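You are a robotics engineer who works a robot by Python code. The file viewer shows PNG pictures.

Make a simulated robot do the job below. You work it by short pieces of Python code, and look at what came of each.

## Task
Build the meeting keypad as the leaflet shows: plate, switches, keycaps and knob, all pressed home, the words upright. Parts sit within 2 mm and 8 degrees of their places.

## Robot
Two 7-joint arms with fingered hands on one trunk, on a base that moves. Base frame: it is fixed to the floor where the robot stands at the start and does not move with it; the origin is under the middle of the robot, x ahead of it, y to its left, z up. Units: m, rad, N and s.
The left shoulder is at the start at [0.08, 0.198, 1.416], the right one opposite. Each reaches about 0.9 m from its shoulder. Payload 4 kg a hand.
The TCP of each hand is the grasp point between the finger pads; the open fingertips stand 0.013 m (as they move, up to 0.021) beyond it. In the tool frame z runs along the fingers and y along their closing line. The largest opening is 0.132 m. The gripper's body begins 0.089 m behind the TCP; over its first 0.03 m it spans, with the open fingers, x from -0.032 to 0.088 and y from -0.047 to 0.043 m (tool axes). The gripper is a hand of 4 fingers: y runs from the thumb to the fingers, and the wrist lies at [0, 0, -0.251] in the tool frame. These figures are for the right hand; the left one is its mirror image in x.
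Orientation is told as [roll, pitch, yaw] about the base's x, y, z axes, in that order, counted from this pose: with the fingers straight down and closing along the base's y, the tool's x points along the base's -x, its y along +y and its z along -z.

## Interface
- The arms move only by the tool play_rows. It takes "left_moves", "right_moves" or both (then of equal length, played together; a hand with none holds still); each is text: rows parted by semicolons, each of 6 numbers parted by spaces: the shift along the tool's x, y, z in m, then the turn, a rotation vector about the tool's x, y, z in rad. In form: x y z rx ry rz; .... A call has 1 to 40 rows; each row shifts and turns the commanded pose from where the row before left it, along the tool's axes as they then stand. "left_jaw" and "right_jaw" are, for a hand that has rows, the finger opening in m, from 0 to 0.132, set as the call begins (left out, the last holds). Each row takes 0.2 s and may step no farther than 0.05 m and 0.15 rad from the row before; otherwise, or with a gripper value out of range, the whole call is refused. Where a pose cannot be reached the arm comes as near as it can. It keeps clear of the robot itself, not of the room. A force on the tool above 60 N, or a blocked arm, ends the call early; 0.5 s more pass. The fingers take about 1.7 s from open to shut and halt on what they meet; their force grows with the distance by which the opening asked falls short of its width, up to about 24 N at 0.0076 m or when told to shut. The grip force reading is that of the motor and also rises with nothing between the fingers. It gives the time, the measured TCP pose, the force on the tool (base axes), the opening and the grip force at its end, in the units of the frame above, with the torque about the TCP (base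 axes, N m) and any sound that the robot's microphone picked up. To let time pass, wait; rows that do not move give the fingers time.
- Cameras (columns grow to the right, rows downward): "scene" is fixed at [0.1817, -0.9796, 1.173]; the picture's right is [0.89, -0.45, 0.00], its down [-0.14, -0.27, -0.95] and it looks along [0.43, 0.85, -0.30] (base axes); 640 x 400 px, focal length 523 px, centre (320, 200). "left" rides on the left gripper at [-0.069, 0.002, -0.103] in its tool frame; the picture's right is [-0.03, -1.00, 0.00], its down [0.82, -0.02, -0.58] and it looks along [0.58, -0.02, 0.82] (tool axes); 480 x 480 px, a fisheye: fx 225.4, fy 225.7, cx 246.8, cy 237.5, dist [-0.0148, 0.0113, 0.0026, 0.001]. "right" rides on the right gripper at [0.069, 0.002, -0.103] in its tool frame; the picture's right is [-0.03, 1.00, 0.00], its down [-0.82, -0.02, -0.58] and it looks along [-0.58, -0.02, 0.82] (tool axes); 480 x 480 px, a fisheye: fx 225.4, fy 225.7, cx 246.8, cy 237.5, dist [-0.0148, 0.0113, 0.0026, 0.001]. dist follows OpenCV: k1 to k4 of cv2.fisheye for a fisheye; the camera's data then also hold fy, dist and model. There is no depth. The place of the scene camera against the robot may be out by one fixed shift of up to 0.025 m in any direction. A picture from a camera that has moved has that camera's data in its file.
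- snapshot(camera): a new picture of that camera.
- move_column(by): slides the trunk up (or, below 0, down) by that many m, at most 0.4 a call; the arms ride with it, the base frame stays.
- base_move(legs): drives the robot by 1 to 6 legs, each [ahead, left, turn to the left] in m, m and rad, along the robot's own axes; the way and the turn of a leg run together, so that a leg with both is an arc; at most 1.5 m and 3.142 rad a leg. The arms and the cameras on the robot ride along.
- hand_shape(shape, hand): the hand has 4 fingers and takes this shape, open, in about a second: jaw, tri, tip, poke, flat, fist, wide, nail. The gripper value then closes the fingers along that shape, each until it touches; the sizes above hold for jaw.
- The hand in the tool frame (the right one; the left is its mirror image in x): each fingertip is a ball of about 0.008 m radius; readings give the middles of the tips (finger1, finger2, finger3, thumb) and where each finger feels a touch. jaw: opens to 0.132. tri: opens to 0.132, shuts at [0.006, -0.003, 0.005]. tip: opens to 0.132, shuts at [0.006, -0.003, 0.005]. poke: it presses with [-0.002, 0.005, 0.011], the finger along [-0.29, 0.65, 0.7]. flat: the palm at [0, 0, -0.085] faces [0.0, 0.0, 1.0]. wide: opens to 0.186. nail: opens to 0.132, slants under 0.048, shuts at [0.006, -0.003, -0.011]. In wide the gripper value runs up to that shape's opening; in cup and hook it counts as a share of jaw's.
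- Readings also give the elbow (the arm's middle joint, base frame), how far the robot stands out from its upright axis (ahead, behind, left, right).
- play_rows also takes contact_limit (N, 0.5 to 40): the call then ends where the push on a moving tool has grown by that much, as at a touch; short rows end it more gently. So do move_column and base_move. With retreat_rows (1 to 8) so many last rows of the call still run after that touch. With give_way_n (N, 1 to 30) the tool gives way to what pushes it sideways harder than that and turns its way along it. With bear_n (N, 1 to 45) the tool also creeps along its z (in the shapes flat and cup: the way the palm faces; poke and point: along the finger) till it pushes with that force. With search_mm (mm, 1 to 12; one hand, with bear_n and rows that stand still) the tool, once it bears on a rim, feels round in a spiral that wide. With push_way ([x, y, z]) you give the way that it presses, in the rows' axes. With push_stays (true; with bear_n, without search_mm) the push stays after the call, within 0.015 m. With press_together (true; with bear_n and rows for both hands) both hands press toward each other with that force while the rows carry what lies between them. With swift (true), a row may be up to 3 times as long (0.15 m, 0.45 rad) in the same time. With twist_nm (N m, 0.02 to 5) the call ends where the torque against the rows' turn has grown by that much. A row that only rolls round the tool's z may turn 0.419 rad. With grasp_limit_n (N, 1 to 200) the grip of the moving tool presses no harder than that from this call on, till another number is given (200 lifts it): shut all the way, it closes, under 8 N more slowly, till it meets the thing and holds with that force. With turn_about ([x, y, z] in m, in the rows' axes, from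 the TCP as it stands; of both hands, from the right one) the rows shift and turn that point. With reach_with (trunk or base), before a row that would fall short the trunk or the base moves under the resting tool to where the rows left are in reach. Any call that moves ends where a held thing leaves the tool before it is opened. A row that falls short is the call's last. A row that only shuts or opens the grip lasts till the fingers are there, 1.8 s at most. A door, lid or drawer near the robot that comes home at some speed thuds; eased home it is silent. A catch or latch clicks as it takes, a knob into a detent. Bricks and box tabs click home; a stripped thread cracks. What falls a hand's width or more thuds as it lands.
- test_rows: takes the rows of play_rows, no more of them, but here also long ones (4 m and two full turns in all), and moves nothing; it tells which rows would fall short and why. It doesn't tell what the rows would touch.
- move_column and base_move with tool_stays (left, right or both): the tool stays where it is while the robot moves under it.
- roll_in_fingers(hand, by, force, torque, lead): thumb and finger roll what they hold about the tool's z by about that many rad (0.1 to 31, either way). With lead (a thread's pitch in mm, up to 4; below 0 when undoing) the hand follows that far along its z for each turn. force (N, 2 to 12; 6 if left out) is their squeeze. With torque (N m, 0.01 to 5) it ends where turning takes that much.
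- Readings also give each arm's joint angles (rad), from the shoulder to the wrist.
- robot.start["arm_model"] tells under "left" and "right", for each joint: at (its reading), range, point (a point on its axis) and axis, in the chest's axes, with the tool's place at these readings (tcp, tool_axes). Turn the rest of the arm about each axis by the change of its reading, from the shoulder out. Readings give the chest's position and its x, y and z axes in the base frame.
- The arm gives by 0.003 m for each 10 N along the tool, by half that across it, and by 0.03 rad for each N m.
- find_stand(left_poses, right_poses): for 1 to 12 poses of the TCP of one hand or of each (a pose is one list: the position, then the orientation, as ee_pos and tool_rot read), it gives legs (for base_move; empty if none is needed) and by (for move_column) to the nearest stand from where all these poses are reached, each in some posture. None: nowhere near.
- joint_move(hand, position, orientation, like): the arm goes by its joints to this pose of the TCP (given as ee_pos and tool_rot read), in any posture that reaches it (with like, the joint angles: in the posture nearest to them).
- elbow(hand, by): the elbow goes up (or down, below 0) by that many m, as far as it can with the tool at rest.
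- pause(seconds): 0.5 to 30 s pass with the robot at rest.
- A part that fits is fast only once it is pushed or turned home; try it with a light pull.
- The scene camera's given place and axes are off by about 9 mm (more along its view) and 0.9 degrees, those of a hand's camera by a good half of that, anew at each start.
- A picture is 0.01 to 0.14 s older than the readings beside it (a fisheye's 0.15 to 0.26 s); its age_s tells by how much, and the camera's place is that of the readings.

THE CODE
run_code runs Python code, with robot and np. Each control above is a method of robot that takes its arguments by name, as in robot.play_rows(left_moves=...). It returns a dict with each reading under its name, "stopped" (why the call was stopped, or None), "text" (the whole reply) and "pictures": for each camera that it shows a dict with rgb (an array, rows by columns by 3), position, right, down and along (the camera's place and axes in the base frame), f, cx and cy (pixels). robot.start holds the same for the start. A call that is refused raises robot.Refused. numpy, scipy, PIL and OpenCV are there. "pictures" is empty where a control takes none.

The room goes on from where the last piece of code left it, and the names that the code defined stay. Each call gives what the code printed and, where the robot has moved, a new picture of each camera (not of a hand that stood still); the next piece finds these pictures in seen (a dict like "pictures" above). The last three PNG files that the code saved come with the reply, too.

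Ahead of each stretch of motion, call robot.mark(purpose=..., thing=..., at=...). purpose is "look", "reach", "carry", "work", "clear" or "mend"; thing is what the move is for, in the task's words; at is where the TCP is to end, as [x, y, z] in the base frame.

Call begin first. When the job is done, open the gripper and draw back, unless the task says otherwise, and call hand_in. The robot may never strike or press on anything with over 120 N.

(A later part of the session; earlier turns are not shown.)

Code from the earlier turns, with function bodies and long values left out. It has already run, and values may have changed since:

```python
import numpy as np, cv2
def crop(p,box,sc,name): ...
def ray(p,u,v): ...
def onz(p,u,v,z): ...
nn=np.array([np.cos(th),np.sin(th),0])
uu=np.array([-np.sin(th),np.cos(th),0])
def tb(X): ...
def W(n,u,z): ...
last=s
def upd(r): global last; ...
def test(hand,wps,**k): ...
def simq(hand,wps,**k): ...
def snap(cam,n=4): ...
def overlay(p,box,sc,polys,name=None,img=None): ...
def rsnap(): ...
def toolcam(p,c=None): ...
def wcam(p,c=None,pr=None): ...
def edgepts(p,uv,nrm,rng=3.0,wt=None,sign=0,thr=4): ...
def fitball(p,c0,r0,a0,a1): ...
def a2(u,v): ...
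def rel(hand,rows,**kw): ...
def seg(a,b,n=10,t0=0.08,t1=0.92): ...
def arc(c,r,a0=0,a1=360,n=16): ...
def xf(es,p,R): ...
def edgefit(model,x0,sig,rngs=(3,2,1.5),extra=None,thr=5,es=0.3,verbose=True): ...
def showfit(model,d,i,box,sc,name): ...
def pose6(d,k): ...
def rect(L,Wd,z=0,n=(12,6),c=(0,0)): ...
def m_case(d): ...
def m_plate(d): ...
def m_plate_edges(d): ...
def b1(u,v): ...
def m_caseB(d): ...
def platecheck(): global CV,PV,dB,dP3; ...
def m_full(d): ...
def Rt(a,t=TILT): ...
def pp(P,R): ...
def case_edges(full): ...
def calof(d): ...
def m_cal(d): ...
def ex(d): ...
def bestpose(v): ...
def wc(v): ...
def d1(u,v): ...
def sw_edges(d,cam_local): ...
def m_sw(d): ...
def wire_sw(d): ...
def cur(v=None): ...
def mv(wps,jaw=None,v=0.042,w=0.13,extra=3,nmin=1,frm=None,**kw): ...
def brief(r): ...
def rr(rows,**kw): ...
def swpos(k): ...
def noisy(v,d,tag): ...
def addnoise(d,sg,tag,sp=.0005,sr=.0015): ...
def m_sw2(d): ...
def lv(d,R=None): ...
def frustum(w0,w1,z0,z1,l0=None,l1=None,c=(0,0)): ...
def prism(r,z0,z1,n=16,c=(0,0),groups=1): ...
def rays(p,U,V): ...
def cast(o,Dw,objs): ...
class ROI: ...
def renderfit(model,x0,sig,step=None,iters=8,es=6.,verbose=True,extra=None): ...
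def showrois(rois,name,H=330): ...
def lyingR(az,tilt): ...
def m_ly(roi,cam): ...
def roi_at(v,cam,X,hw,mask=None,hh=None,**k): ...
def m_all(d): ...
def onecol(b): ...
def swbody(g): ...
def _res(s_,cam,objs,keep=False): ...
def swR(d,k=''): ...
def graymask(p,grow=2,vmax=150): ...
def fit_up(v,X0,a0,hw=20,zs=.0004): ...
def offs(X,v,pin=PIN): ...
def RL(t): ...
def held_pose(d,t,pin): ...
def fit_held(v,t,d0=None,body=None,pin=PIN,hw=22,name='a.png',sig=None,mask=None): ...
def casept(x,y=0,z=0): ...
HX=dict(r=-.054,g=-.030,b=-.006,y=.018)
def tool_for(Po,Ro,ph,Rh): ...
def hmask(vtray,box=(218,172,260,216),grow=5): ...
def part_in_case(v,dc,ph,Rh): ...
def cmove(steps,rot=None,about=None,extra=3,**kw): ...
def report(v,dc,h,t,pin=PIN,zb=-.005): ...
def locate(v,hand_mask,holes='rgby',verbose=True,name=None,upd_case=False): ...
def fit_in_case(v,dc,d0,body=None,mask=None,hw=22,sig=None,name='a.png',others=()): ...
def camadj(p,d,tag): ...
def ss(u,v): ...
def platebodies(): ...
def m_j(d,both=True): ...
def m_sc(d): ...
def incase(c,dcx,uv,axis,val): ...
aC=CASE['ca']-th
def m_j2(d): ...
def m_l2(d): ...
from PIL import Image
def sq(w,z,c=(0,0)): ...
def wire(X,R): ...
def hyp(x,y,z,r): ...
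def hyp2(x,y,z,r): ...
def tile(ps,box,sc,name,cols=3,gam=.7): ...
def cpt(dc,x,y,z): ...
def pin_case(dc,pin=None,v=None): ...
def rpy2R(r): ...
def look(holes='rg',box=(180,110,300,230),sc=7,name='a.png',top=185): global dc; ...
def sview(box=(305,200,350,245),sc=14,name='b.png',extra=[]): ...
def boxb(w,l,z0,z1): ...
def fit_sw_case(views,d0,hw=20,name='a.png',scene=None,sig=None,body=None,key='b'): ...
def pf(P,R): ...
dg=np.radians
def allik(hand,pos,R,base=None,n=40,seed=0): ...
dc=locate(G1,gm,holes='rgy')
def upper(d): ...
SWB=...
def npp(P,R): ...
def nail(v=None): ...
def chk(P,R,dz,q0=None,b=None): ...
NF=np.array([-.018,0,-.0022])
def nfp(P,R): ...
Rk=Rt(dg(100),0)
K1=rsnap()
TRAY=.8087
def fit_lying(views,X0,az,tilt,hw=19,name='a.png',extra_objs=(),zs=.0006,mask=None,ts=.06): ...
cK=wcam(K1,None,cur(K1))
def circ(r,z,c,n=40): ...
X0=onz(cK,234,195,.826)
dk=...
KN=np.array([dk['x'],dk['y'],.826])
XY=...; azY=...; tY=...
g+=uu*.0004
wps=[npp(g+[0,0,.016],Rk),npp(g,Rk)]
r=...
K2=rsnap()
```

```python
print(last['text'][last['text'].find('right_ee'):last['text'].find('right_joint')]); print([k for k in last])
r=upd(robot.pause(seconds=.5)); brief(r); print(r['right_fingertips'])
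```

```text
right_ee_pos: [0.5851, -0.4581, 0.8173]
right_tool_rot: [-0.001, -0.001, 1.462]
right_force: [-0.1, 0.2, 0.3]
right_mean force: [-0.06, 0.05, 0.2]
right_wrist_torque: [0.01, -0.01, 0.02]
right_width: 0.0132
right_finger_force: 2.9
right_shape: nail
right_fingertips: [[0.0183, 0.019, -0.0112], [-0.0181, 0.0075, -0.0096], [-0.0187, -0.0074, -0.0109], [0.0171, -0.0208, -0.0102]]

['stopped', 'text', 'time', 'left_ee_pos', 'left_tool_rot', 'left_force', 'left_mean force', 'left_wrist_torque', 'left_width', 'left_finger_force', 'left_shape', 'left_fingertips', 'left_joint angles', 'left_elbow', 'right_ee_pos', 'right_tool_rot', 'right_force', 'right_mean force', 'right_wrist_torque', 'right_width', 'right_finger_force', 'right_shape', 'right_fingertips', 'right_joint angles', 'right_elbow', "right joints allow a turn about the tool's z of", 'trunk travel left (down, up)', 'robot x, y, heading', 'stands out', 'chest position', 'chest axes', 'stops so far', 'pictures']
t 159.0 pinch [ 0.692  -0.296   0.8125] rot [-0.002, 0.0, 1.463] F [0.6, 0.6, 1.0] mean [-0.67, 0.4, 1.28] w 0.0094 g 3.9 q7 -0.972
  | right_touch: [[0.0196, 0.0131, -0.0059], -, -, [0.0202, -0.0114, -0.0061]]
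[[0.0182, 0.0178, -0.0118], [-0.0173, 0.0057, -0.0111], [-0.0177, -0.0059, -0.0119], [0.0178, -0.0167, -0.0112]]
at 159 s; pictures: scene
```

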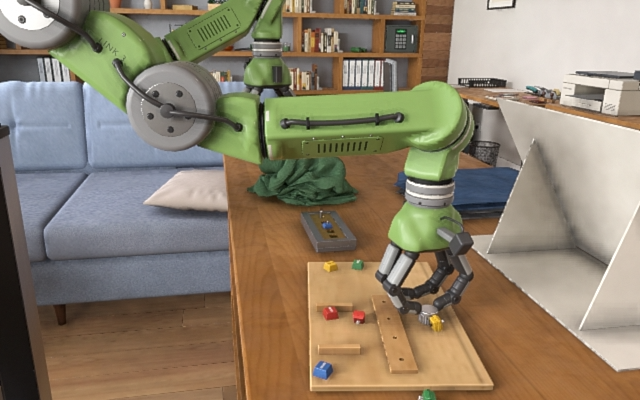

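```python
p0=nail(); Rn=cur()[1]; sh=uu*.031+nn*.004
wps=[npp(p0+[0,0,.004]+sh*.1,Rn),npp(p0+[0,0,.0045]+sh*.85,Rn),npp(p0+[0,0,.0003]+sh,Rn)]
robot.mark(purpose='mend',thing='knob',at=list(map(float,wps[-1][0])))
r=mv(wps,v=.008,extra=2)
K3=rsnap(); tile([K3],(170,90,310,290),5,'a.png',1)
```

```text
t 160.7 pinch [ 0.6959 -0.2654  0.8129] rot [-0.002, 0.0, 1.463] F [0.2, -0.8, 1.3] mean [-0.49, -0.33, 1.07] w 0.0091 g 4.1 q7 -0.909
  | right_touch: [[0.0198, 0.0118, -0.0048], -, -, [0.0206, -0.0135, -0.0045]]
at 161 s; pictures: scene, right, a.png
```

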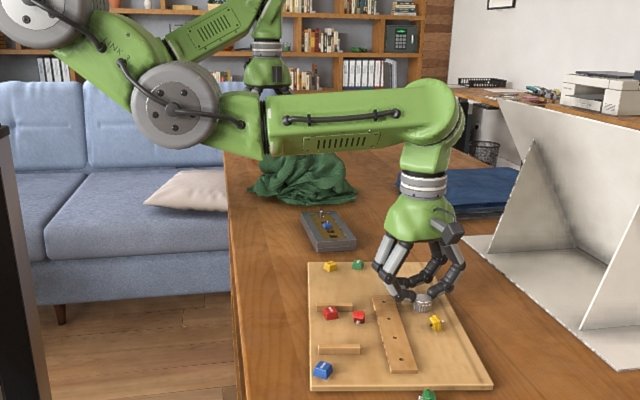

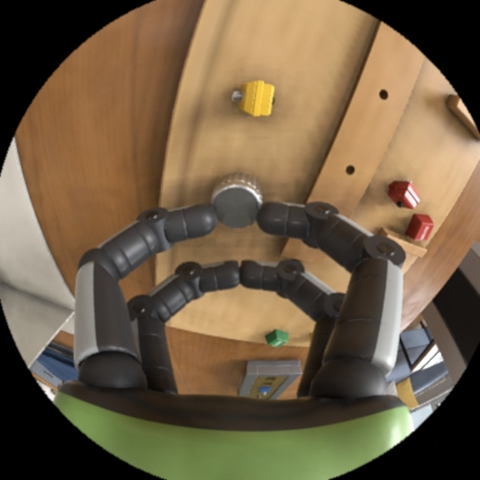

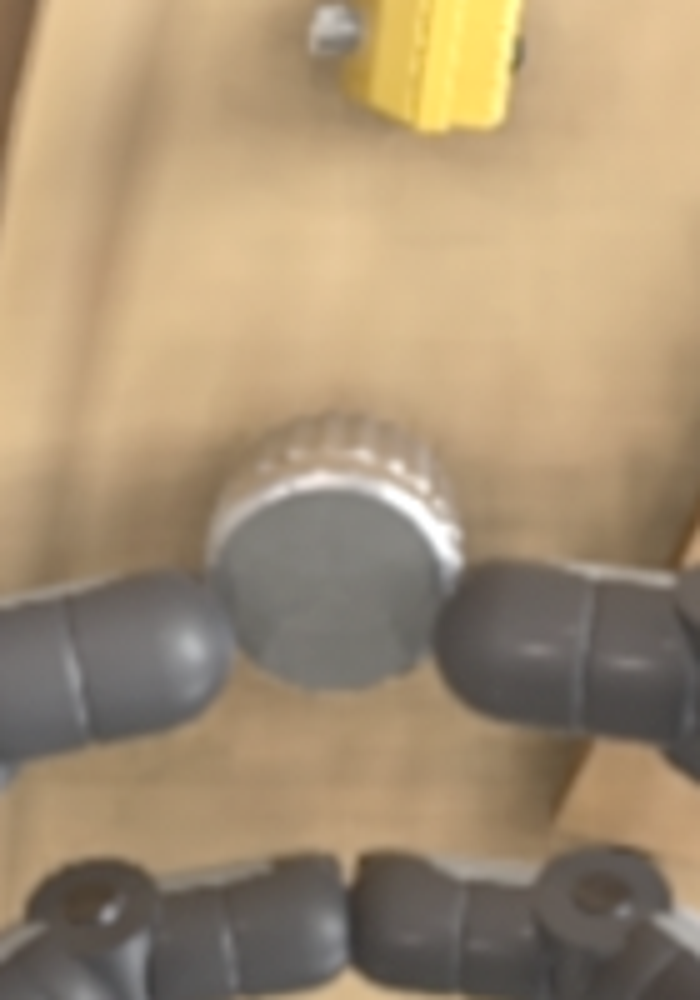

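```python
def swbody(d):
    return [frustum(d['w0'],d['w1'],d['z0'],d['zc']),frustum(d['w1'],d['w1'],d['zc'],d['zf']),frustum(d['wf'],d['wf'],d['zf'],d['zb']),frustum(d['wu'],d['wt'],d['zb'],.0058),
     boxb(.0042,.0012,.0058,d['zs']),boxb(.0012,.0042,.0058,d['zs']),onecol(prism(d['rp'],d['zp'],d['z0'],8))]
items=[]
for v,lim in ((K2,181),(K3,480),(K1,171)):
    c=wcam(v,None,cur(v)); items.append((roi_at(v,c,XY,24 if v is not K1 else 20,(np.arange(480)[:,None]<lim)&np.ones((480,480),bool),blur=.6),c))
d0=dict(az=azY,t=tY,z=XY[2],w0=.0124,w1=.0139,z0=-.0057,zc=-.0042,zf=-.0005,wf=.0156,zb=.0018,wu=.015,wt=.011,zs=.0098,rp=.0018,zp=-.0082)
sg=dict(az=.1,t=.05,w0=.0007,w1=.0004,z0=.0007,zc=.0007,zf=.001,wf=.0003,zb=.001,wu=.0008,wt=.0006,zs=.0006,rp=.0003,zp=.001)
for i in range(3): d0['x%d'%i]=XY[0]; d0['y%d'%i]=XY[1]; sg['x%d'%i]=.002; sg['y%d'%i]=.002
d0['z']=TRAY+.0078
dY=renderfit(lambda d:[(roi,c,[(swbody(d),np.array([d['x%d'%i],d['y%d'%i],d['z']]),lyingR(d['az'],d['t']))]) for i,(roi,c) in enumerate(items)],d0,sg,iters=12)
showrois([i[0] for i in items],'a.png')
for i in range(3): print(tb(np.array([dY['x%d'%i],dY['y%d'%i],dY['z']])))
```

```text
it 4 rms 3.4 az=21.42(2.81) t=1328.90(4.91) w0=12.42(0.13) w1=13.59(0.06) z0=-5.75(0.05) zc=-4.32(0.05) zf=-0.64(0.09) wf=15.28(0.07) zb=1.96(0.06) wu=14.98(0.13) wt=11.49(0.12) zs=10.00(0.09) rp=1.99(0.14) zp=-8.41(0.13) x0=579.34(0.04) y0=-499.57(0.04) x1=580.15(0.04) y1=-498.86(0.03) x2=579.68(0.05) y2=-499.03(0.05)
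[ 0.6946 -0.3205  0.8165]
[ 0.6952 -0.3196  0.8165]
[ 0.6948 -0.3199  0.8165]
at 161 s; pictures: a.png
```

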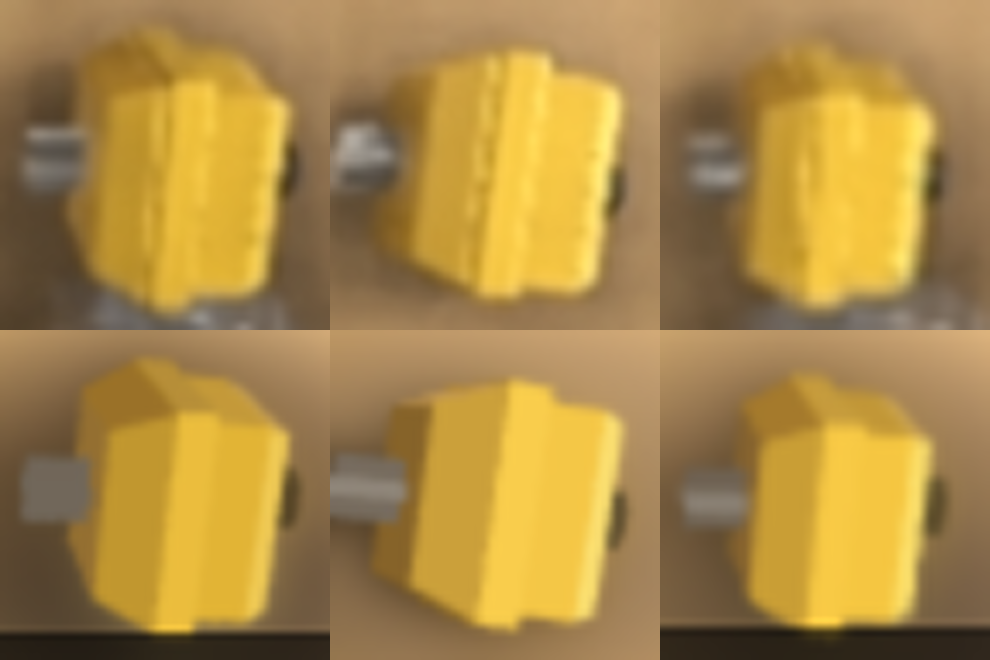

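```python
SWD=dict(w0=.0125,w1=.0138,z0=-.00575,zc=-.0043,zf=-.00065,wf=.0155,zb=.002,wu=.0151,wt=.0114,zs=.010,rp=.002,zp=-.0084); SWB=swbody(SWD)
XY=np.array([np.mean([dY['x%d'%i] for i in range(3)]),np.mean([dY['y%d'%i] for i in range(3)]),dY['z']]); azY,tY=dY['az'],dY['t']
ct=toolcam(K3)
def onx(c,u,v,x):
    d=ray(c,u,v); return (c['position']+d*(x-c['position'][0])/d[0])*1e3
for uv in [(151,215),(322,208),(385,248)]: print(onx(ct,*uv,.0265))
for uv in [(188,268),(290,267)]: print(onx(ct,*uv,-.0095))
print(last['right_fingertips'])
s=snap('scene',8); crop(s,(365,250,475,335),9,'a.png')
```

```text
[ 26.5    -37.1817 -20.3794]
[ 26.5     38.0712 -18.4025]
[ 26.5     55.0869 -47.0942]
[ -9.5    -27.3308 -16.2982]
[ -9.5     27.0945 -16.8529]
[[0.0179, 0.0169, -0.0111], [-0.0173, 0.0057, -0.0111], [-0.0177, -0.0059, -0.0119], [0.0178, -0.0167, -0.0112]]
at 161 s; pictures: a.png
```

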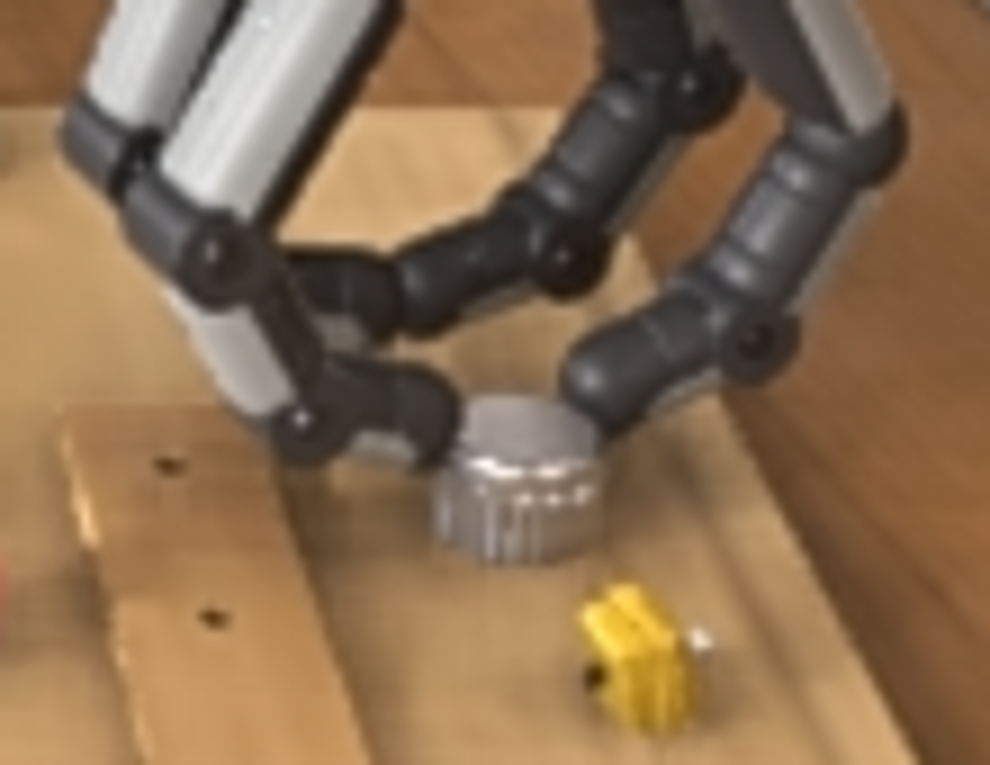

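```python
Ryl=Rt(azY+np.pi,0)
def grip_pt(X,az,t,off=.0037): return X+lyingR(az,t)@np.array([-off,0,.00066])
gY=grip_pt(XY,azY,tY); print(tb(gY))
robot.mark(purpose='clear',thing='knob',at=list(map(float,cur()[0]+[0,0,.016])))
r=rr([[0,0,0],[0,0,-.003],[0,0,-.008],[0,0,-.008]],right_jaw=.028)
P,R=cur()
wps=[nfp(gY+[0,0,.022],Rt(azY+np.pi-dg(15),0)),nfp(gY+[0,0,.012],Ryl)]
robot.mark(purpose='mend',thing='yellow switch',at=list(map(float,wps[-1][0])))
r=mv(wps,jaw=.018,w=.14)
Y1=rsnap(); print(r['right_fingertips']); tile([Y1],(170,150,310,300),6,'a.png',1)
```

```text
[ 0.6946 -0.32    0.8203]
t 162.9 pinch [ 0.696  -0.266   0.8304] rot [-0.004, -0.003, 1.463] F [-0.3, 1.1, 1.0] mean None w 0.0276 g 0.0 q7 -0.948
t 166.0 pinch [ 0.7316 -0.3185  0.8266] rot [0.003, -0.007, 2.883] F [0.5, -0.2, 0.0] mean [-0.21, 0.04, 0.02] w 0.0177 g 0.0 q7 -2.428
[[0.0182, 0.0172, -0.0113], [-0.0179, 0.0176, -0.0114], [-0.018, -0.0172, -0.0114], [0.0183, -0.0164, -0.0114]]
at 166 s; pictures: scene, right, a.png
```

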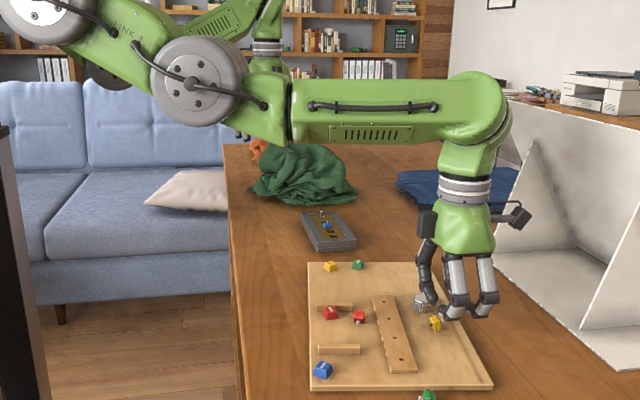

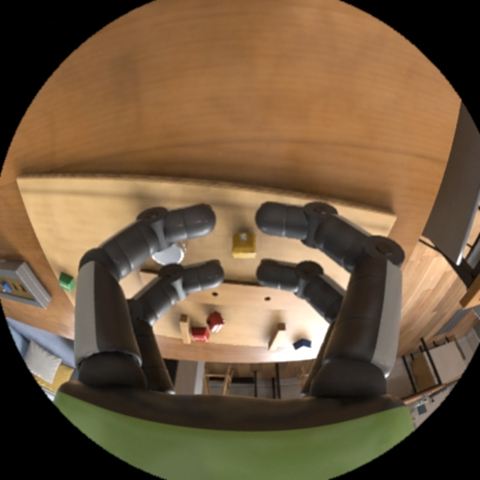

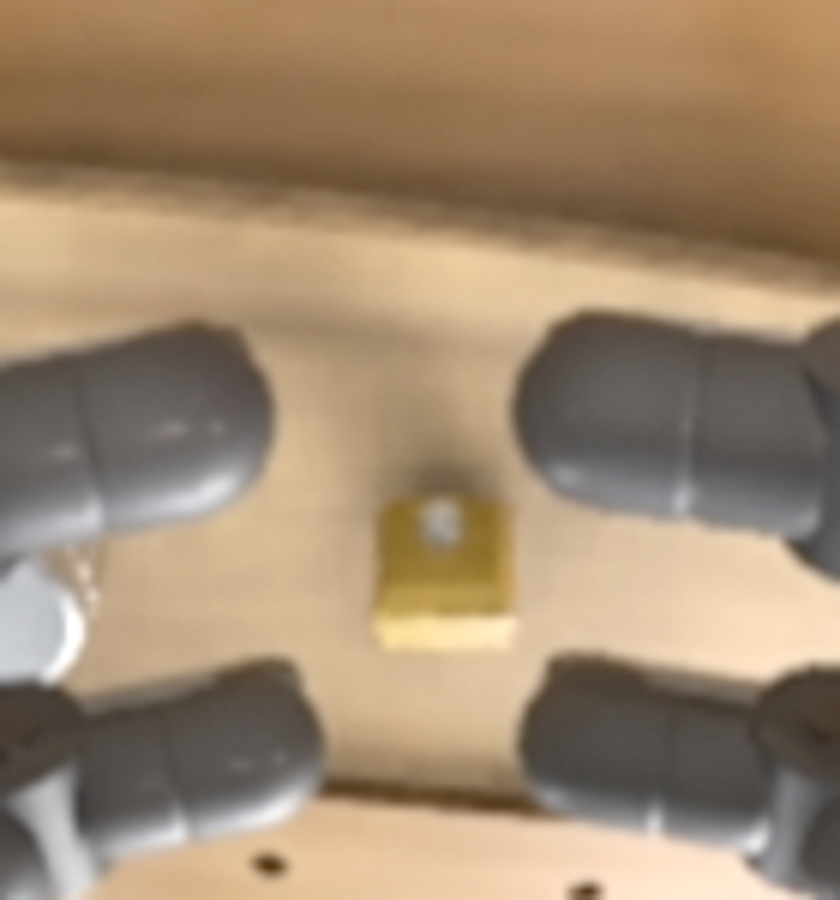

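```python
def farn(v=None):
    P,R=cur(v); return P+R@NF
def fingermask(v,grow=2,vmax=135): return graymask(v,grow,vmax)
XY2,az2,t2=fit_lying([Y1],XY,azY,tY,hw=17,zs=.0004,ts=.02,mask=np.ones((480,480),bool)&(np.arange(480)[:,None]<261))
print(tb(XY),tb(farn(Y1)))
```

```text
it 5 rms 3.5 x=578.53(0.18) y=-500.05(0.07) z=816.15(0.22) az=11.94(8.32) t=1357.82(12.76)
at [ 0.6939 -0.3212  0.8162] az 0.7 tilt 77.8
[ 0.6949 -0.32    0.8165] [ 0.6957 -0.3192  0.8341]
at 166 s; pictures: a.png
```

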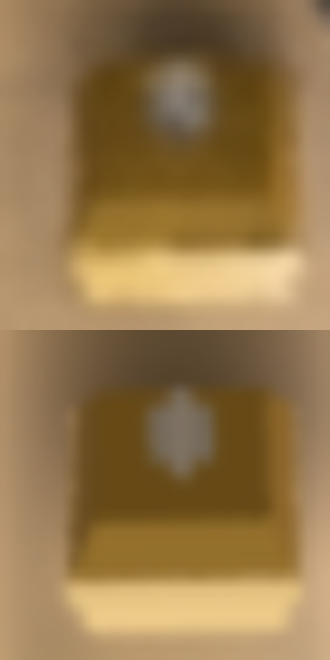

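```python
gY=grip_pt((XY2*2+XY)/3*[1,1,0]+[0,0,.8163],azY,tY); gY=gY+uu*((tb(XY2)-tb(gY))[1]); print(tb(gY))
wps=[nfp(gY+[0,0,.008],Ryl),nfp(gY,Ryl)]
robot.mark(purpose='mend',thing='yellow switch',at=list(map(float,wps[-1][0])))
r=mv(wps,v=.005,extra=2,contact_limit=2.5,frm=cur(Y1))
print(tb(farn()))
Y2=rsnap(); tile([Y2],(190,200,290,300),8,'a.png',1)
XY3,az3,t3=fit_lying([Y2],XY2,azY,tY,hw=17,zs=.0004,ts=.02,mask=fingermask(Y2,1,110)|((np.abs(np.arange(480)[None]-241)<13)),name='b.png')
print((XY3-farn(Y2))@np.array([nn,uu,[0,0,1]]).T*1e3)
```

```text
[ 0.694  -0.3212  0.8201]
t 167.6 pinch [ 0.7289 -0.3219  0.8126] rot [-0.003, 0.001, 2.881] F [0.5, -0.2, 0.7] mean [0.08, 0.19, 0.03] w 0.0177 g 0.0 q7 -2.409
[ 0.6929 -0.3226  0.8197]
it 2 rms 3.4 x=577.21(0.16) y=-499.93(0.08) z=816.25(0.20) az=39.84(8.02) t=1349.83(12.31)
at [ 0.6927 -0.3215  0.8162] az 2.3 tilt 77.3
[-0.2711  1.1555 -3.4733]
at 168 s; pictures: scene, right, a.png, b.png
```

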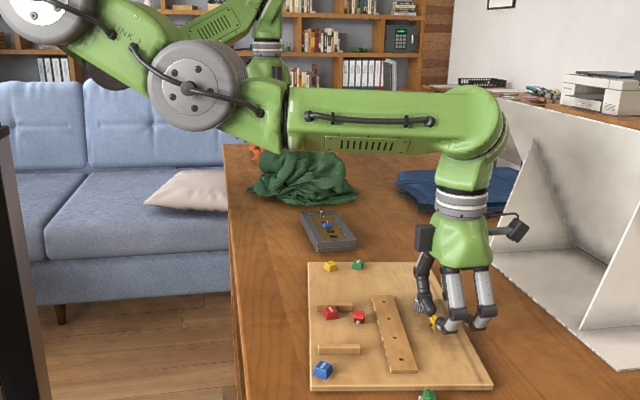

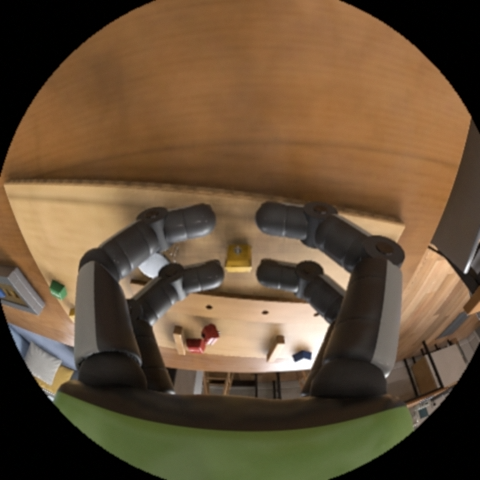

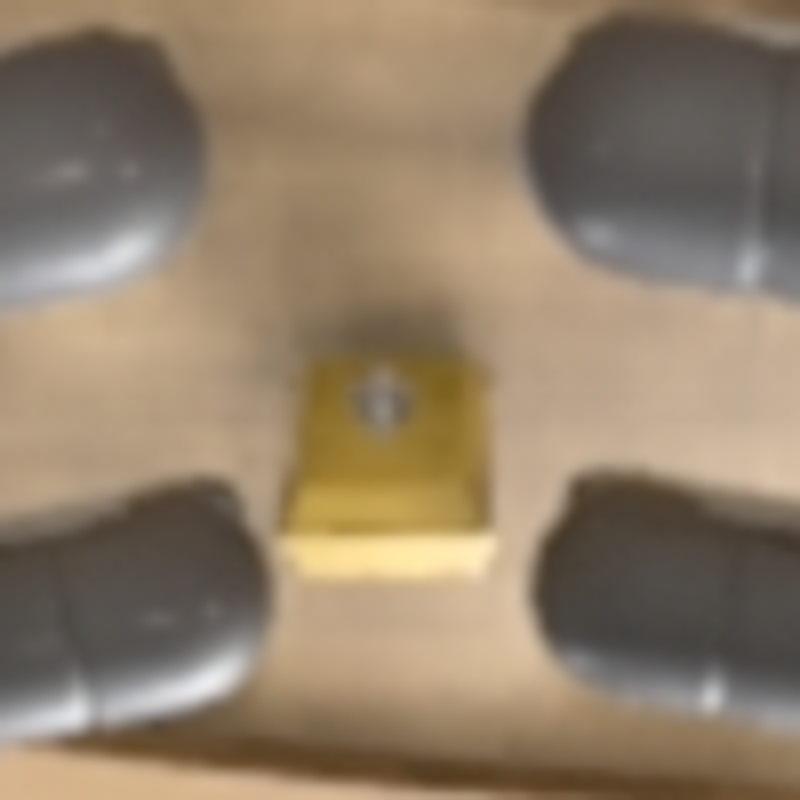

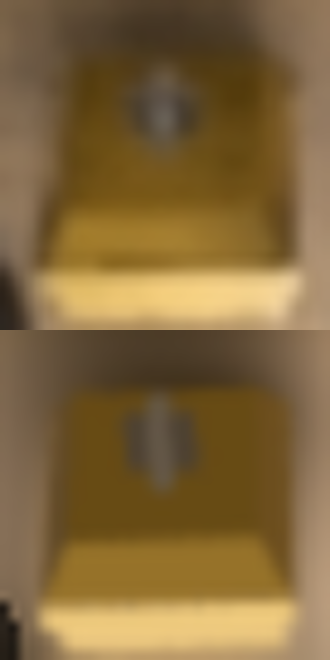

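```python
r=rr([[0,-.0009,0]]+[[0,0,0]]*8,right_jaw=0.0,grasp_limit_n=3); print(r['right_fingertips'])
Y3=rsnap(); tile([Y2,Y3],(200,210,280,300),8,'a.png',2)
```

```text
t 170.4 pinch [ 0.7297 -0.3194  0.8128] rot [-0.003, 0.001, 2.881] F [-0.3, 0.6, -0.2] mean [-0.09, -0.1, 0.57] w 0.0025 g 3.1 q7 -2.407
  | right_touch: [-, [-0.0162, 0.0081, -0.0038], [-0.0162, -0.008, -0.004], -]
[[0.0184, 0.0049, -0.0111], [-0.0178, 0.0127, -0.0106], [-0.0174, -0.013, -0.0111], [0.0178, -0.0071, -0.011]]
at 170 s; pictures: scene, right, a.png
```

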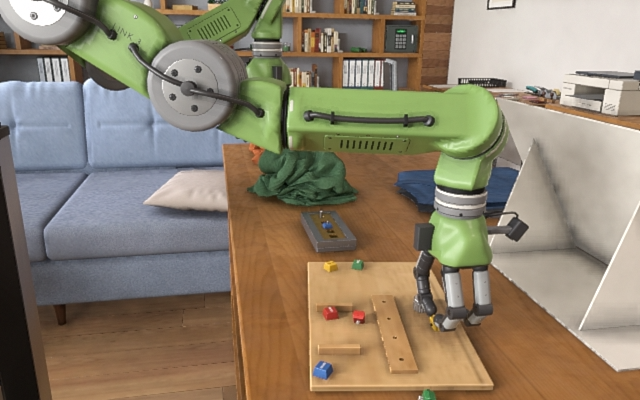

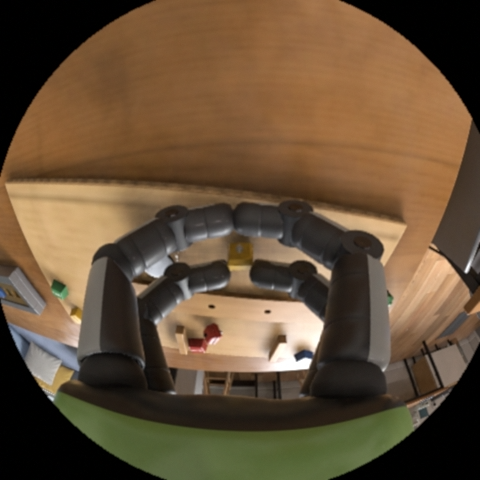

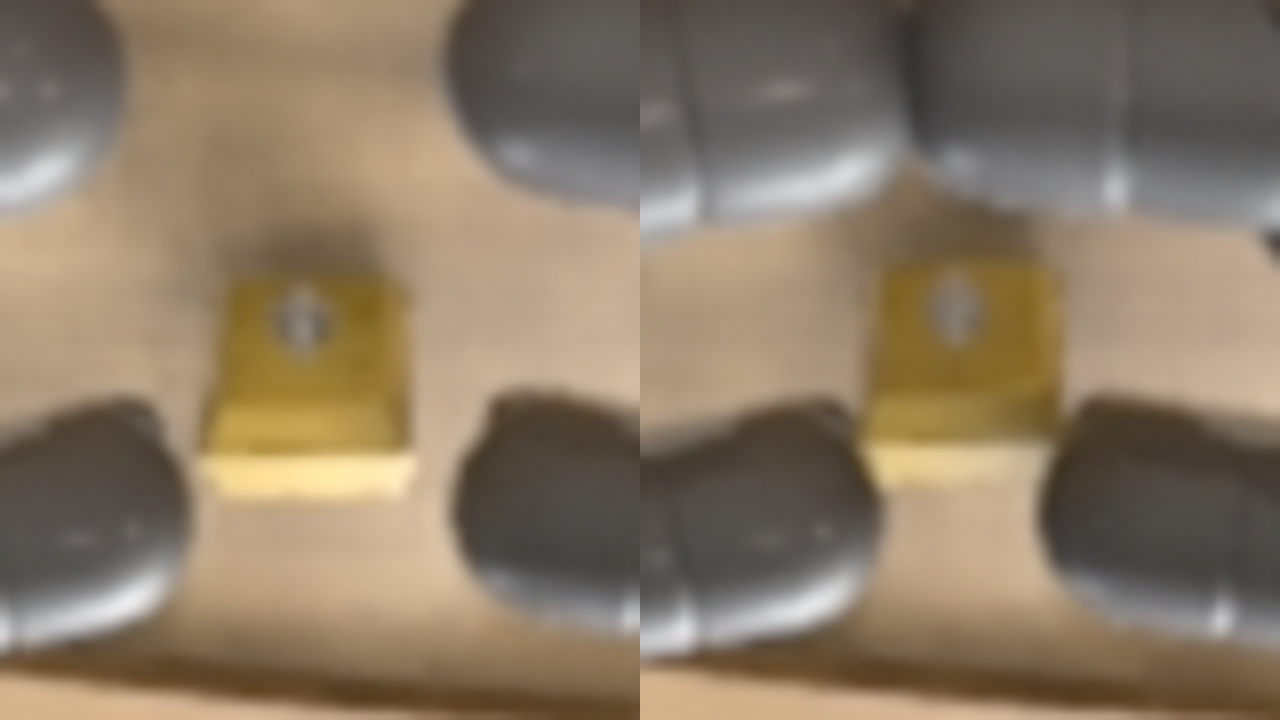

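```python
aY=aC+np.pi/2
RP=Rt(aY,dg(-48)); dcc=dict(dc)
p0=farn(); Rn=cur()[1]
wps=[nfp(p0+[0,0,.012],Rn),nfp(p0+[0,0,.045]+uu*.03,Rt(aY,dg(-4))),nfp(cpt(dcc,-.02,0,.05),Rt(aY,dg(-44))),nfp(cpt(dcc,HX['y']+.0004,.0005,.022),RP)]
r=test('right',wps,v=.036,w=.12); simq('right',wps,v=.05,w=.3)
```

```text
14 every row is in reach
right fingertips at the last pose, as now bent (base frame): [[0.624, -0.128, 0.875], [0.598, -0.13, 0.848], [0.605, -0.105, 0.848], [0.627, -0.117, 0.875]]
[ 0.71  -0.278  0.866] [ 0.15  0.13  0.65  0.96  2.5   2.   -2.4 ] 0.0 elb [ 0.38 -0.24  1.1 ] wr [ 0.68 -0.28  1.12]
[ 0.686 -0.182  0.877] [-0.06 -0.17  0.68  1.33  2.56  1.82 -2.11] 0.0001 elb [ 0.3  -0.21  1.07] wr [ 0.6  -0.18  1.11]
[ 0.661 -0.087  0.882] [-0.35 -0.31  0.62  1.52  2.5   1.59 -1.71] 0.0001 elb [ 0.25 -0.2   1.05] wr [ 0.53 -0.09  1.1 ]
[0.637 0.009 0.884] [-0.7  -0.29  0.51  1.54  2.26  1.39 -1.23] 0.0001 elb [ 0.23 -0.2   1.05] wr [0.47 0.   1.07]
[0.634 0.054 0.857] [-0.83 -0.19  0.41  1.41  2.13  1.28 -0.96] 0.0 elb [ 0.24 -0.18  1.04] wr [0.45 0.05 1.03]
[0.634 0.054 0.857] [-0.83 -0.19  0.41  1.41  2.13  1.28 -0.96] 0.0 elb [ 0.24 -0.18  1.04] wr [0.45 0.05 1.03]
at 170 s; pictures: scene
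```

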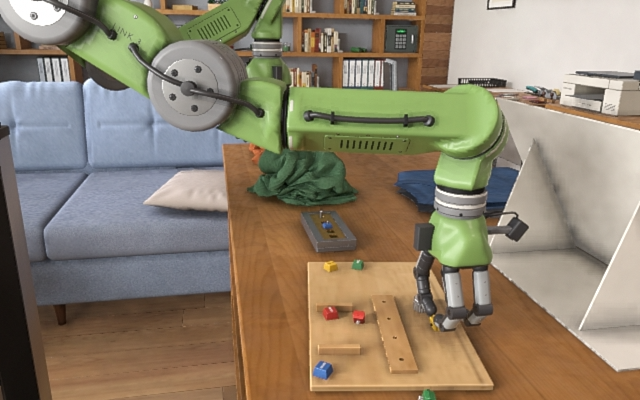

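```python
RP=Rt(aY,dg(-55))
wps=[nfp(p0+[0,0,.012],Rn),nfp(p0+[0,0,.045]+uu*.03,Rt(aY,dg(-4))),nfp(cpt(dcc,-.02,0,.05),Rt(aY,dg(-50))),nfp(cpt(dcc,HX['y']+.0004,.002,.020),RP)]
robot.mark(purpose='carry',thing='yellow switch',at=list(map(float,wps[-1][0])))
r=mv(wps,v=.034,w=.12); print(r['right_fingertips'])
Y4=rsnap(); tile([Y4],(170,190,310,320),7,'a.png',1)
```

```text
t 174.8 pinch [0.6425 0.0537 0.8668] rot [0.004, 0.959, 2.902] F [-0.3, 0.5, -0.6] mean [-0.15, 0.13, 0.02] w 0.0012 g 2.9 q7 -0.782
[[0.0184, 0.0049, -0.0111], [-0.0179, 0.0102, -0.0121], [-0.018, -0.01, -0.013], [0.0178, -0.0071, -0.011]]
at 175 s; pictures: scene, right, a.png
```

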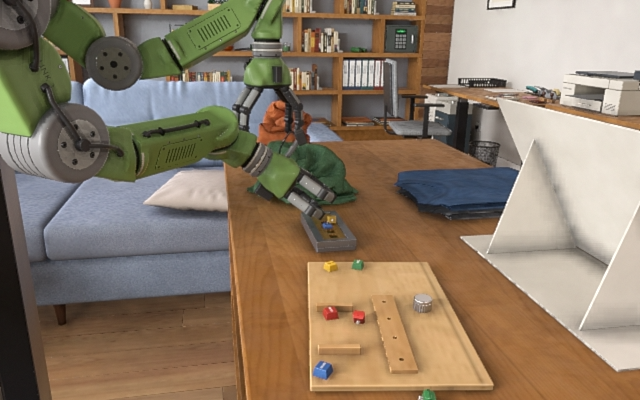

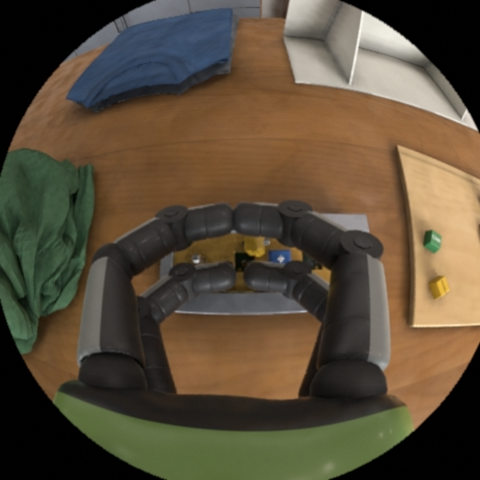

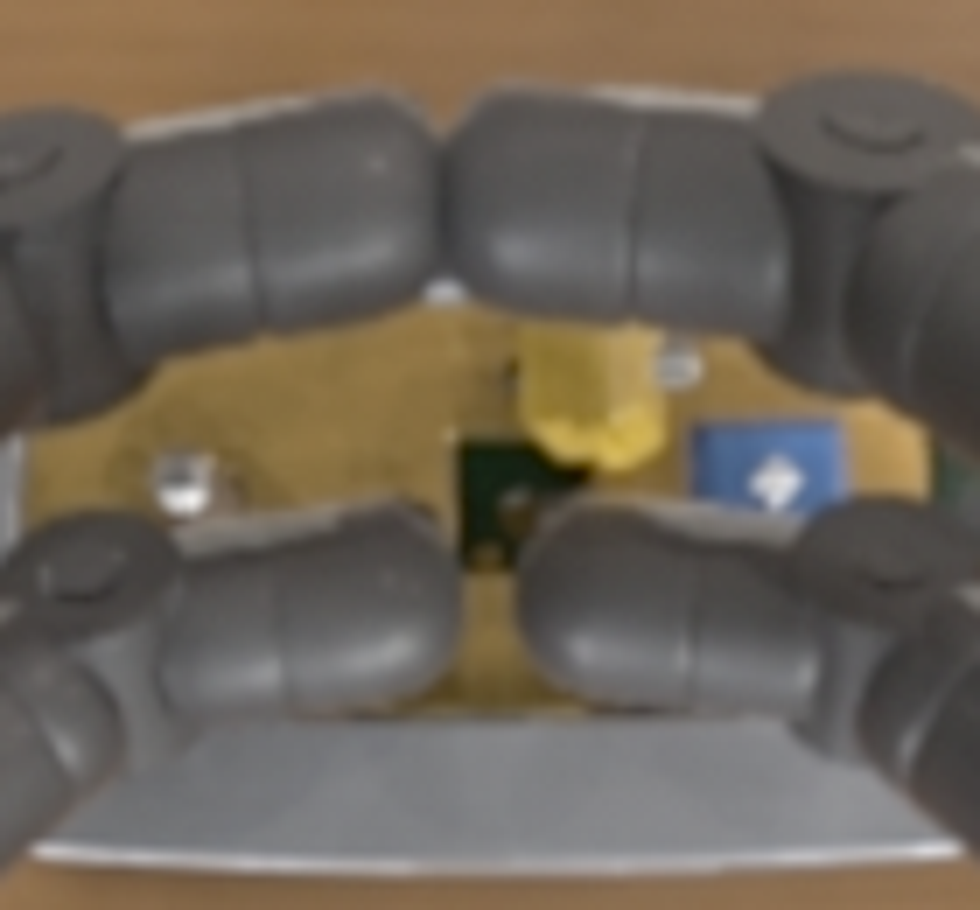

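```python
gm=np.zeros((480,480),bool)
v=Y4; cY=wcam(v,None,cur(v))
gm=graymask(Y4,3,vmax=125); gm[296:330,185:300]=True
dcY=locate(Y4,gm,holes='y',name='b.png')
X0=onz(cY,254.5,245,pose6(dcY,'c')[0][2]-.002+.0075); print(incase(cY,dcY,(254.5,245),2,.0055))
XYp,azp,tp_=fit_lying([Y4],X0,dg(-88),dg(76),hw=16,zs=.001,ts=.08,mask=graymask(Y4,1,vmax=125)|((np.abs(np.arange(480)[None]-256)<13)&(np.abs(np.arange(480)[:,None]-248)<10)))
p_,R_q=pose6(dcY,'c'); print(R_q.T@(XYp-p_)*1e3)
cs_=sview(box=(303,195,350,240),name='c.png')
```

```text
n 35 of 35 rms px 0.22 cx=605.93(0.13) cy=-139.39(0.43) cz=821.33(0.43) ca=1321.58(2.14) cr=0.11(2.99) cp=-0.77(2.94) qx=-0.00(0.39) qy=-0.14(0.21)
[ 10.6262 -10.1407   5.5   ]
it 4 rms 4.6 x=620.01(0.13) y=-132.13(0.09) z=826.62(0.34) az=-1562.99(12.16) t=1359.72(15.03)
at [0.6324 0.0439 0.8266] az -89.6 tilt 77.9
[ 10.5151 -11.8511   5.2837]
at 175 s; pictures: b.png, a.png, c.png
```

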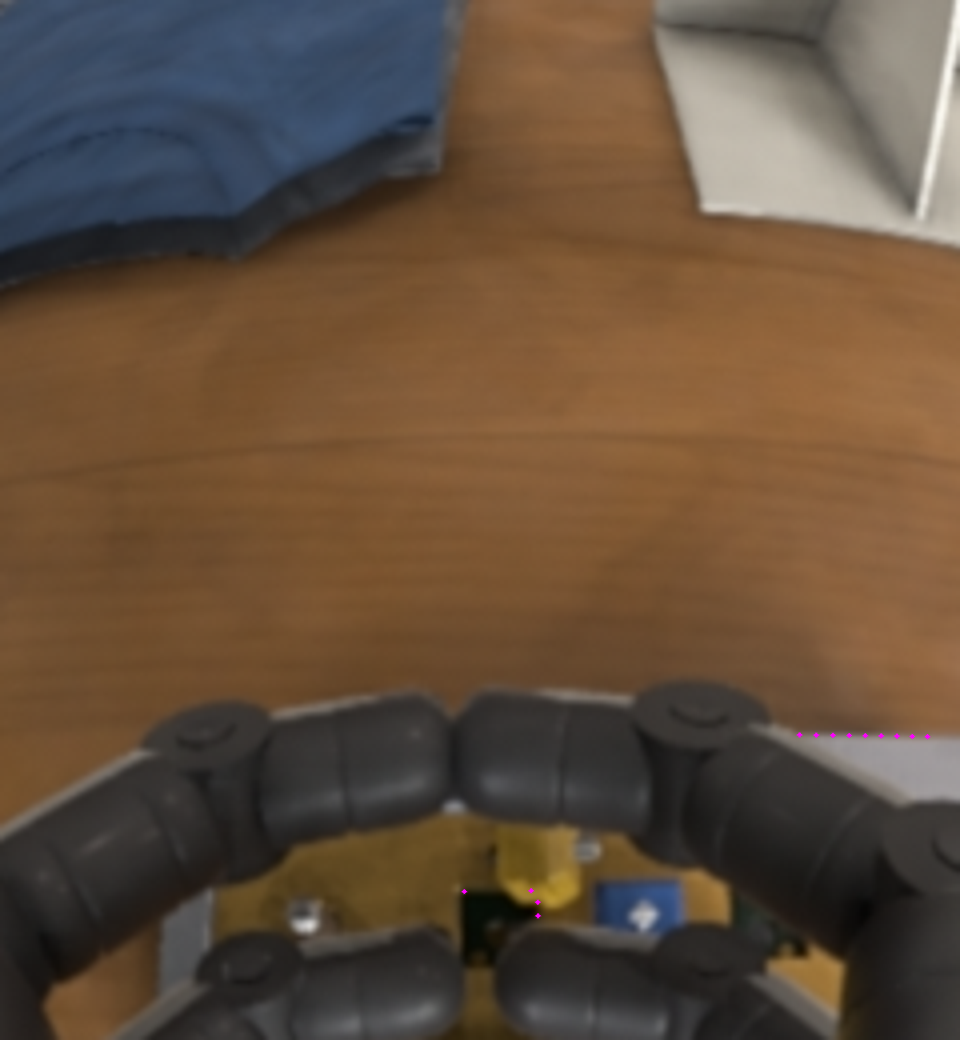

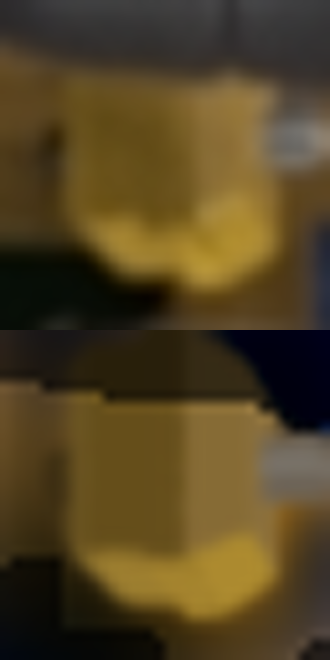

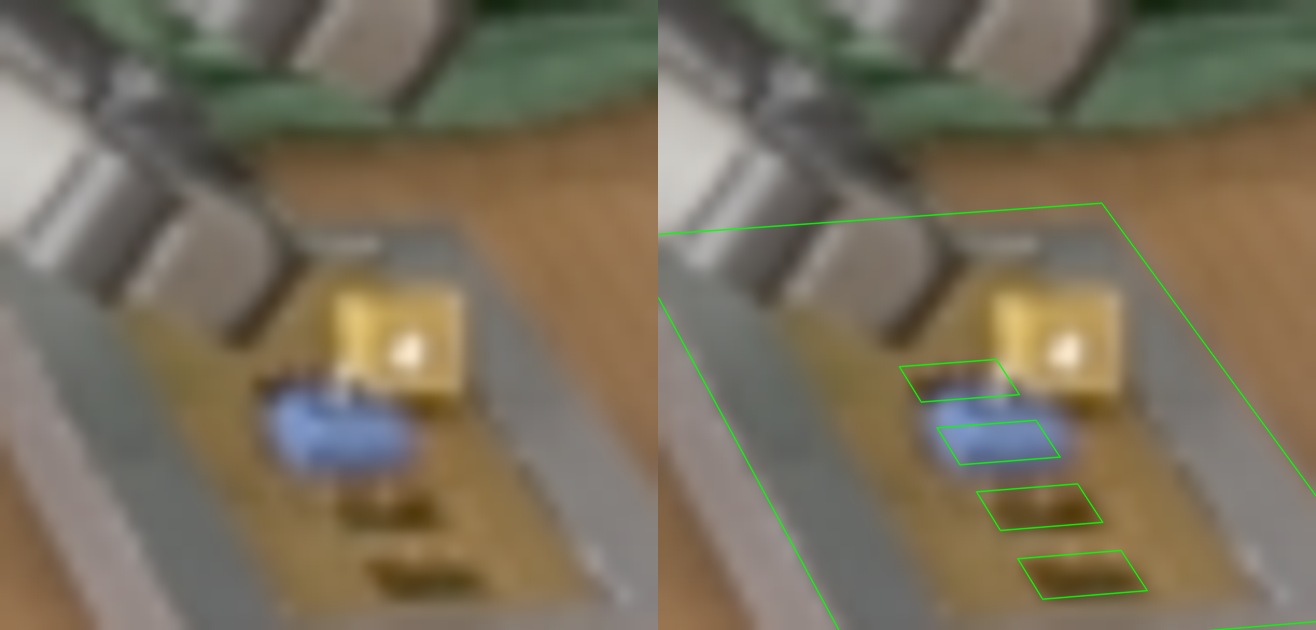

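```python
for n_,u_ in ((.62,-.19),(.53,-.03)):
  for hd in (90,135,180):
    for dz in (0,-.1):
        print(n_,u_,hd,dz,'down',chk(*nfp(W(n_,u_,.812),Rt(dg(hd),dg(-42))),dz,q0=[-.3,0,.6,1.2,2.,2.1,-.5-dg(hd-90)])[:58],'| up',chk(*npp(W(n_,u_,.815),Rt(dg(hd),dg(25))),dz,q0=[-.1,0,.6,1.2,2.5,2.1,-.5-dg(hd-90)])[:58])
```

```text
0.62 -0.19 90 0 down [-0.39  0.12  0.46  0.9   1.69  2.21 -0.41] e=0.000 elb [  | up [ 0.18 -0.03  0.52  1.15  2.85  2.11 -0.84] e=0.000 elb [ 
0.62 -0.19 90 -0.1 down [-0.39 -0.08  0.91  0.86  1.43  2.51 -0.77] e=0.000 elb [  | up [ 0.18 -0.14  0.83  1.2   2.62  2.49 -0.99] e=0.000 elb [ 
0.62 -0.19 135 0 down [-0.4  -0.27  0.44  1.42  1.97  1.6  -0.77] e=0.000 elb [  | up [ 0.1   0.18  0.55  0.82  2.53  2.39 -1.73] e=0.000 elb [ 
0.62 -0.19 135 -0.1 down [-0.4  -0.34  0.62  1.61  1.86  1.9  -1.09] e=0.000 elb [  | up [ 0.1  -0.01  1.13  0.56  2.32  2.67 -1.92] e=0.000 elb [ 
0.62 -0.19 180 0 down [-0.07 -0.46  0.38  1.66  2.8   1.   -1.73] e=0.000 elb [  | up [-0.03  0.28  0.58  0.61  2.22  2.44 -2.47] e=0.000 elb [ 
0.62 -0.19 180 -0.1 down [-0.07 -0.5   0.49  1.9   2.69  1.38 -1.88] e=0.000 elb [  | up [-0.03  0.12  1.2   0.24  2.05  2.65 -2.63] e=0.000 elb [ 
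0.53 -0.03 90 0 down [-0.8   0.18  0.51  0.73  1.6   2.55 -0.28] e=0.000 elb [  | up [-0.28  0.07 -0.2   1.91  2.86  2.04 -0.33] e=0.005 elb [ 
0.53 -0.03 90 -0.1 down [-0.8  -0.06  1.23  0.35  1.4   2.76 -0.51] e=0.000 elb [  | up [-0.27 -0.35  0.71  1.62  2.73  2.31 -0.42] e=0.000 elb [ 
0.53 -0.03 135 0 down [-0.93 -0.17  0.45  1.3   1.71  2.07 -0.58] e=0.000 elb [  | up [-0.29 -0.11  0.58  1.18  2.68  2.33 -1.27] e=0.000 elb [ 
0.53 -0.03 135 -0.1 down [-0.93 -0.3   0.73  1.41  1.47  2.4  -0.97] e=0.000 elb [  | up [-0.29 -0.29  1.05  1.08  2.42  2.7  -1.48] e=0.000 elb [ 
0.53 -0.03 180 0 down [-0.82 -0.48  0.37  1.7   2.19  1.32 -0.97] e=0.000 elb [  | up [-0.41  0.02  0.69  0.85  2.31  2.55 -2.14] e=0.000 elb [ 
0.53 -0.03 180 -0.1 down [-0.82 -0.53  0.48  1.94  2.11  1.65 -1.27] e=0.000 elb [  | up [-0.41 -0.19  1.36  0.46  2.14  2.76 -2.3 ] e=0.000 elb [
at 175 s; pictures: none, as the robot has not moved
```

```python
PADF=np.array([-.018,0,-.011])
def pad_pt(X,az,t,off=.0053,zb=.0003): return X+lyingR(az,t)@np.array([-off,0,zb])
dc=dict(dcY); dc['cz']=.8228
XYp=cpt(dcc,.0105,-.0119,.0054); azp=dg(-89.6); Rq=Rt(azp+np.pi,0)
gP=pad_pt(XYp,azp,dg(77))-[0,0,.0088]
p0=farn()
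wps=[nfp(p0+[0,0,.008],Rt(aY-dg(15),dg(-45))),nfp(gP+[0,0,.026],Rt(azp+np.pi+dg(10),dg(-5))),nfp(gP+[0,0,.017],Rq)]
robot.mark(purpose='mend',thing='yellow switch',at=list(map(float,wps[-1][0])))
r=mv(wps,jaw=.018,w=.14)
Y5=rsnap(); tile([Y5],(180,170,300,300),7,'a.png',1)
gm=graymask(Y5,3,vmax=110); gm[:195]=True
dc=locate(Y5,gm,holes='rg'); print('nail in case',pin_case(dc,NF))
XY5,az5,t5=fit_lying([Y5],XYp,azp,dg(77),hw=17,zs=.0005,ts=.03,mask=np.ones((480,480),bool)&(np.arange(480)[:,None]<261),name='b.png')
p_,R_q=pose6(dc,'c'); print(R_q.T@(XY5-p_)*1e3)
```

```text
t 178.4 pinch [0.6323 0.0111 0.8345] rot [-0.003, 0.002, 1.295] F [0.0, -0.6, -0.4] mean [-0.28, -0.01, -0.1] w 0.0175 g 0.1 q7 -0.201
n 65 of 65 rms px 0.14 cx=607.07(0.09) cy=-137.56(0.06) cz=823.02(0.16) ca=1324.69(1.83) cr=0.18(2.99) cp=-0.64(2.76) qx=0.55(0.08) qy=-0.43(0.06)
nail in case [ 11.6917 -11.0605  18.6732]
it 4 rms 6.8 x=620.84(0.06) y=-129.79(0.11) z=829.19(0.17) az=-1516.07(7.82) t=1368.17(14.11)
at [0.6326 0.0464 0.8292] az -86.9 tilt 78.4
[ 10.8937 -11.4607   6.1659]
at 178 s; pictures: scene, right, a.png, b.png
```

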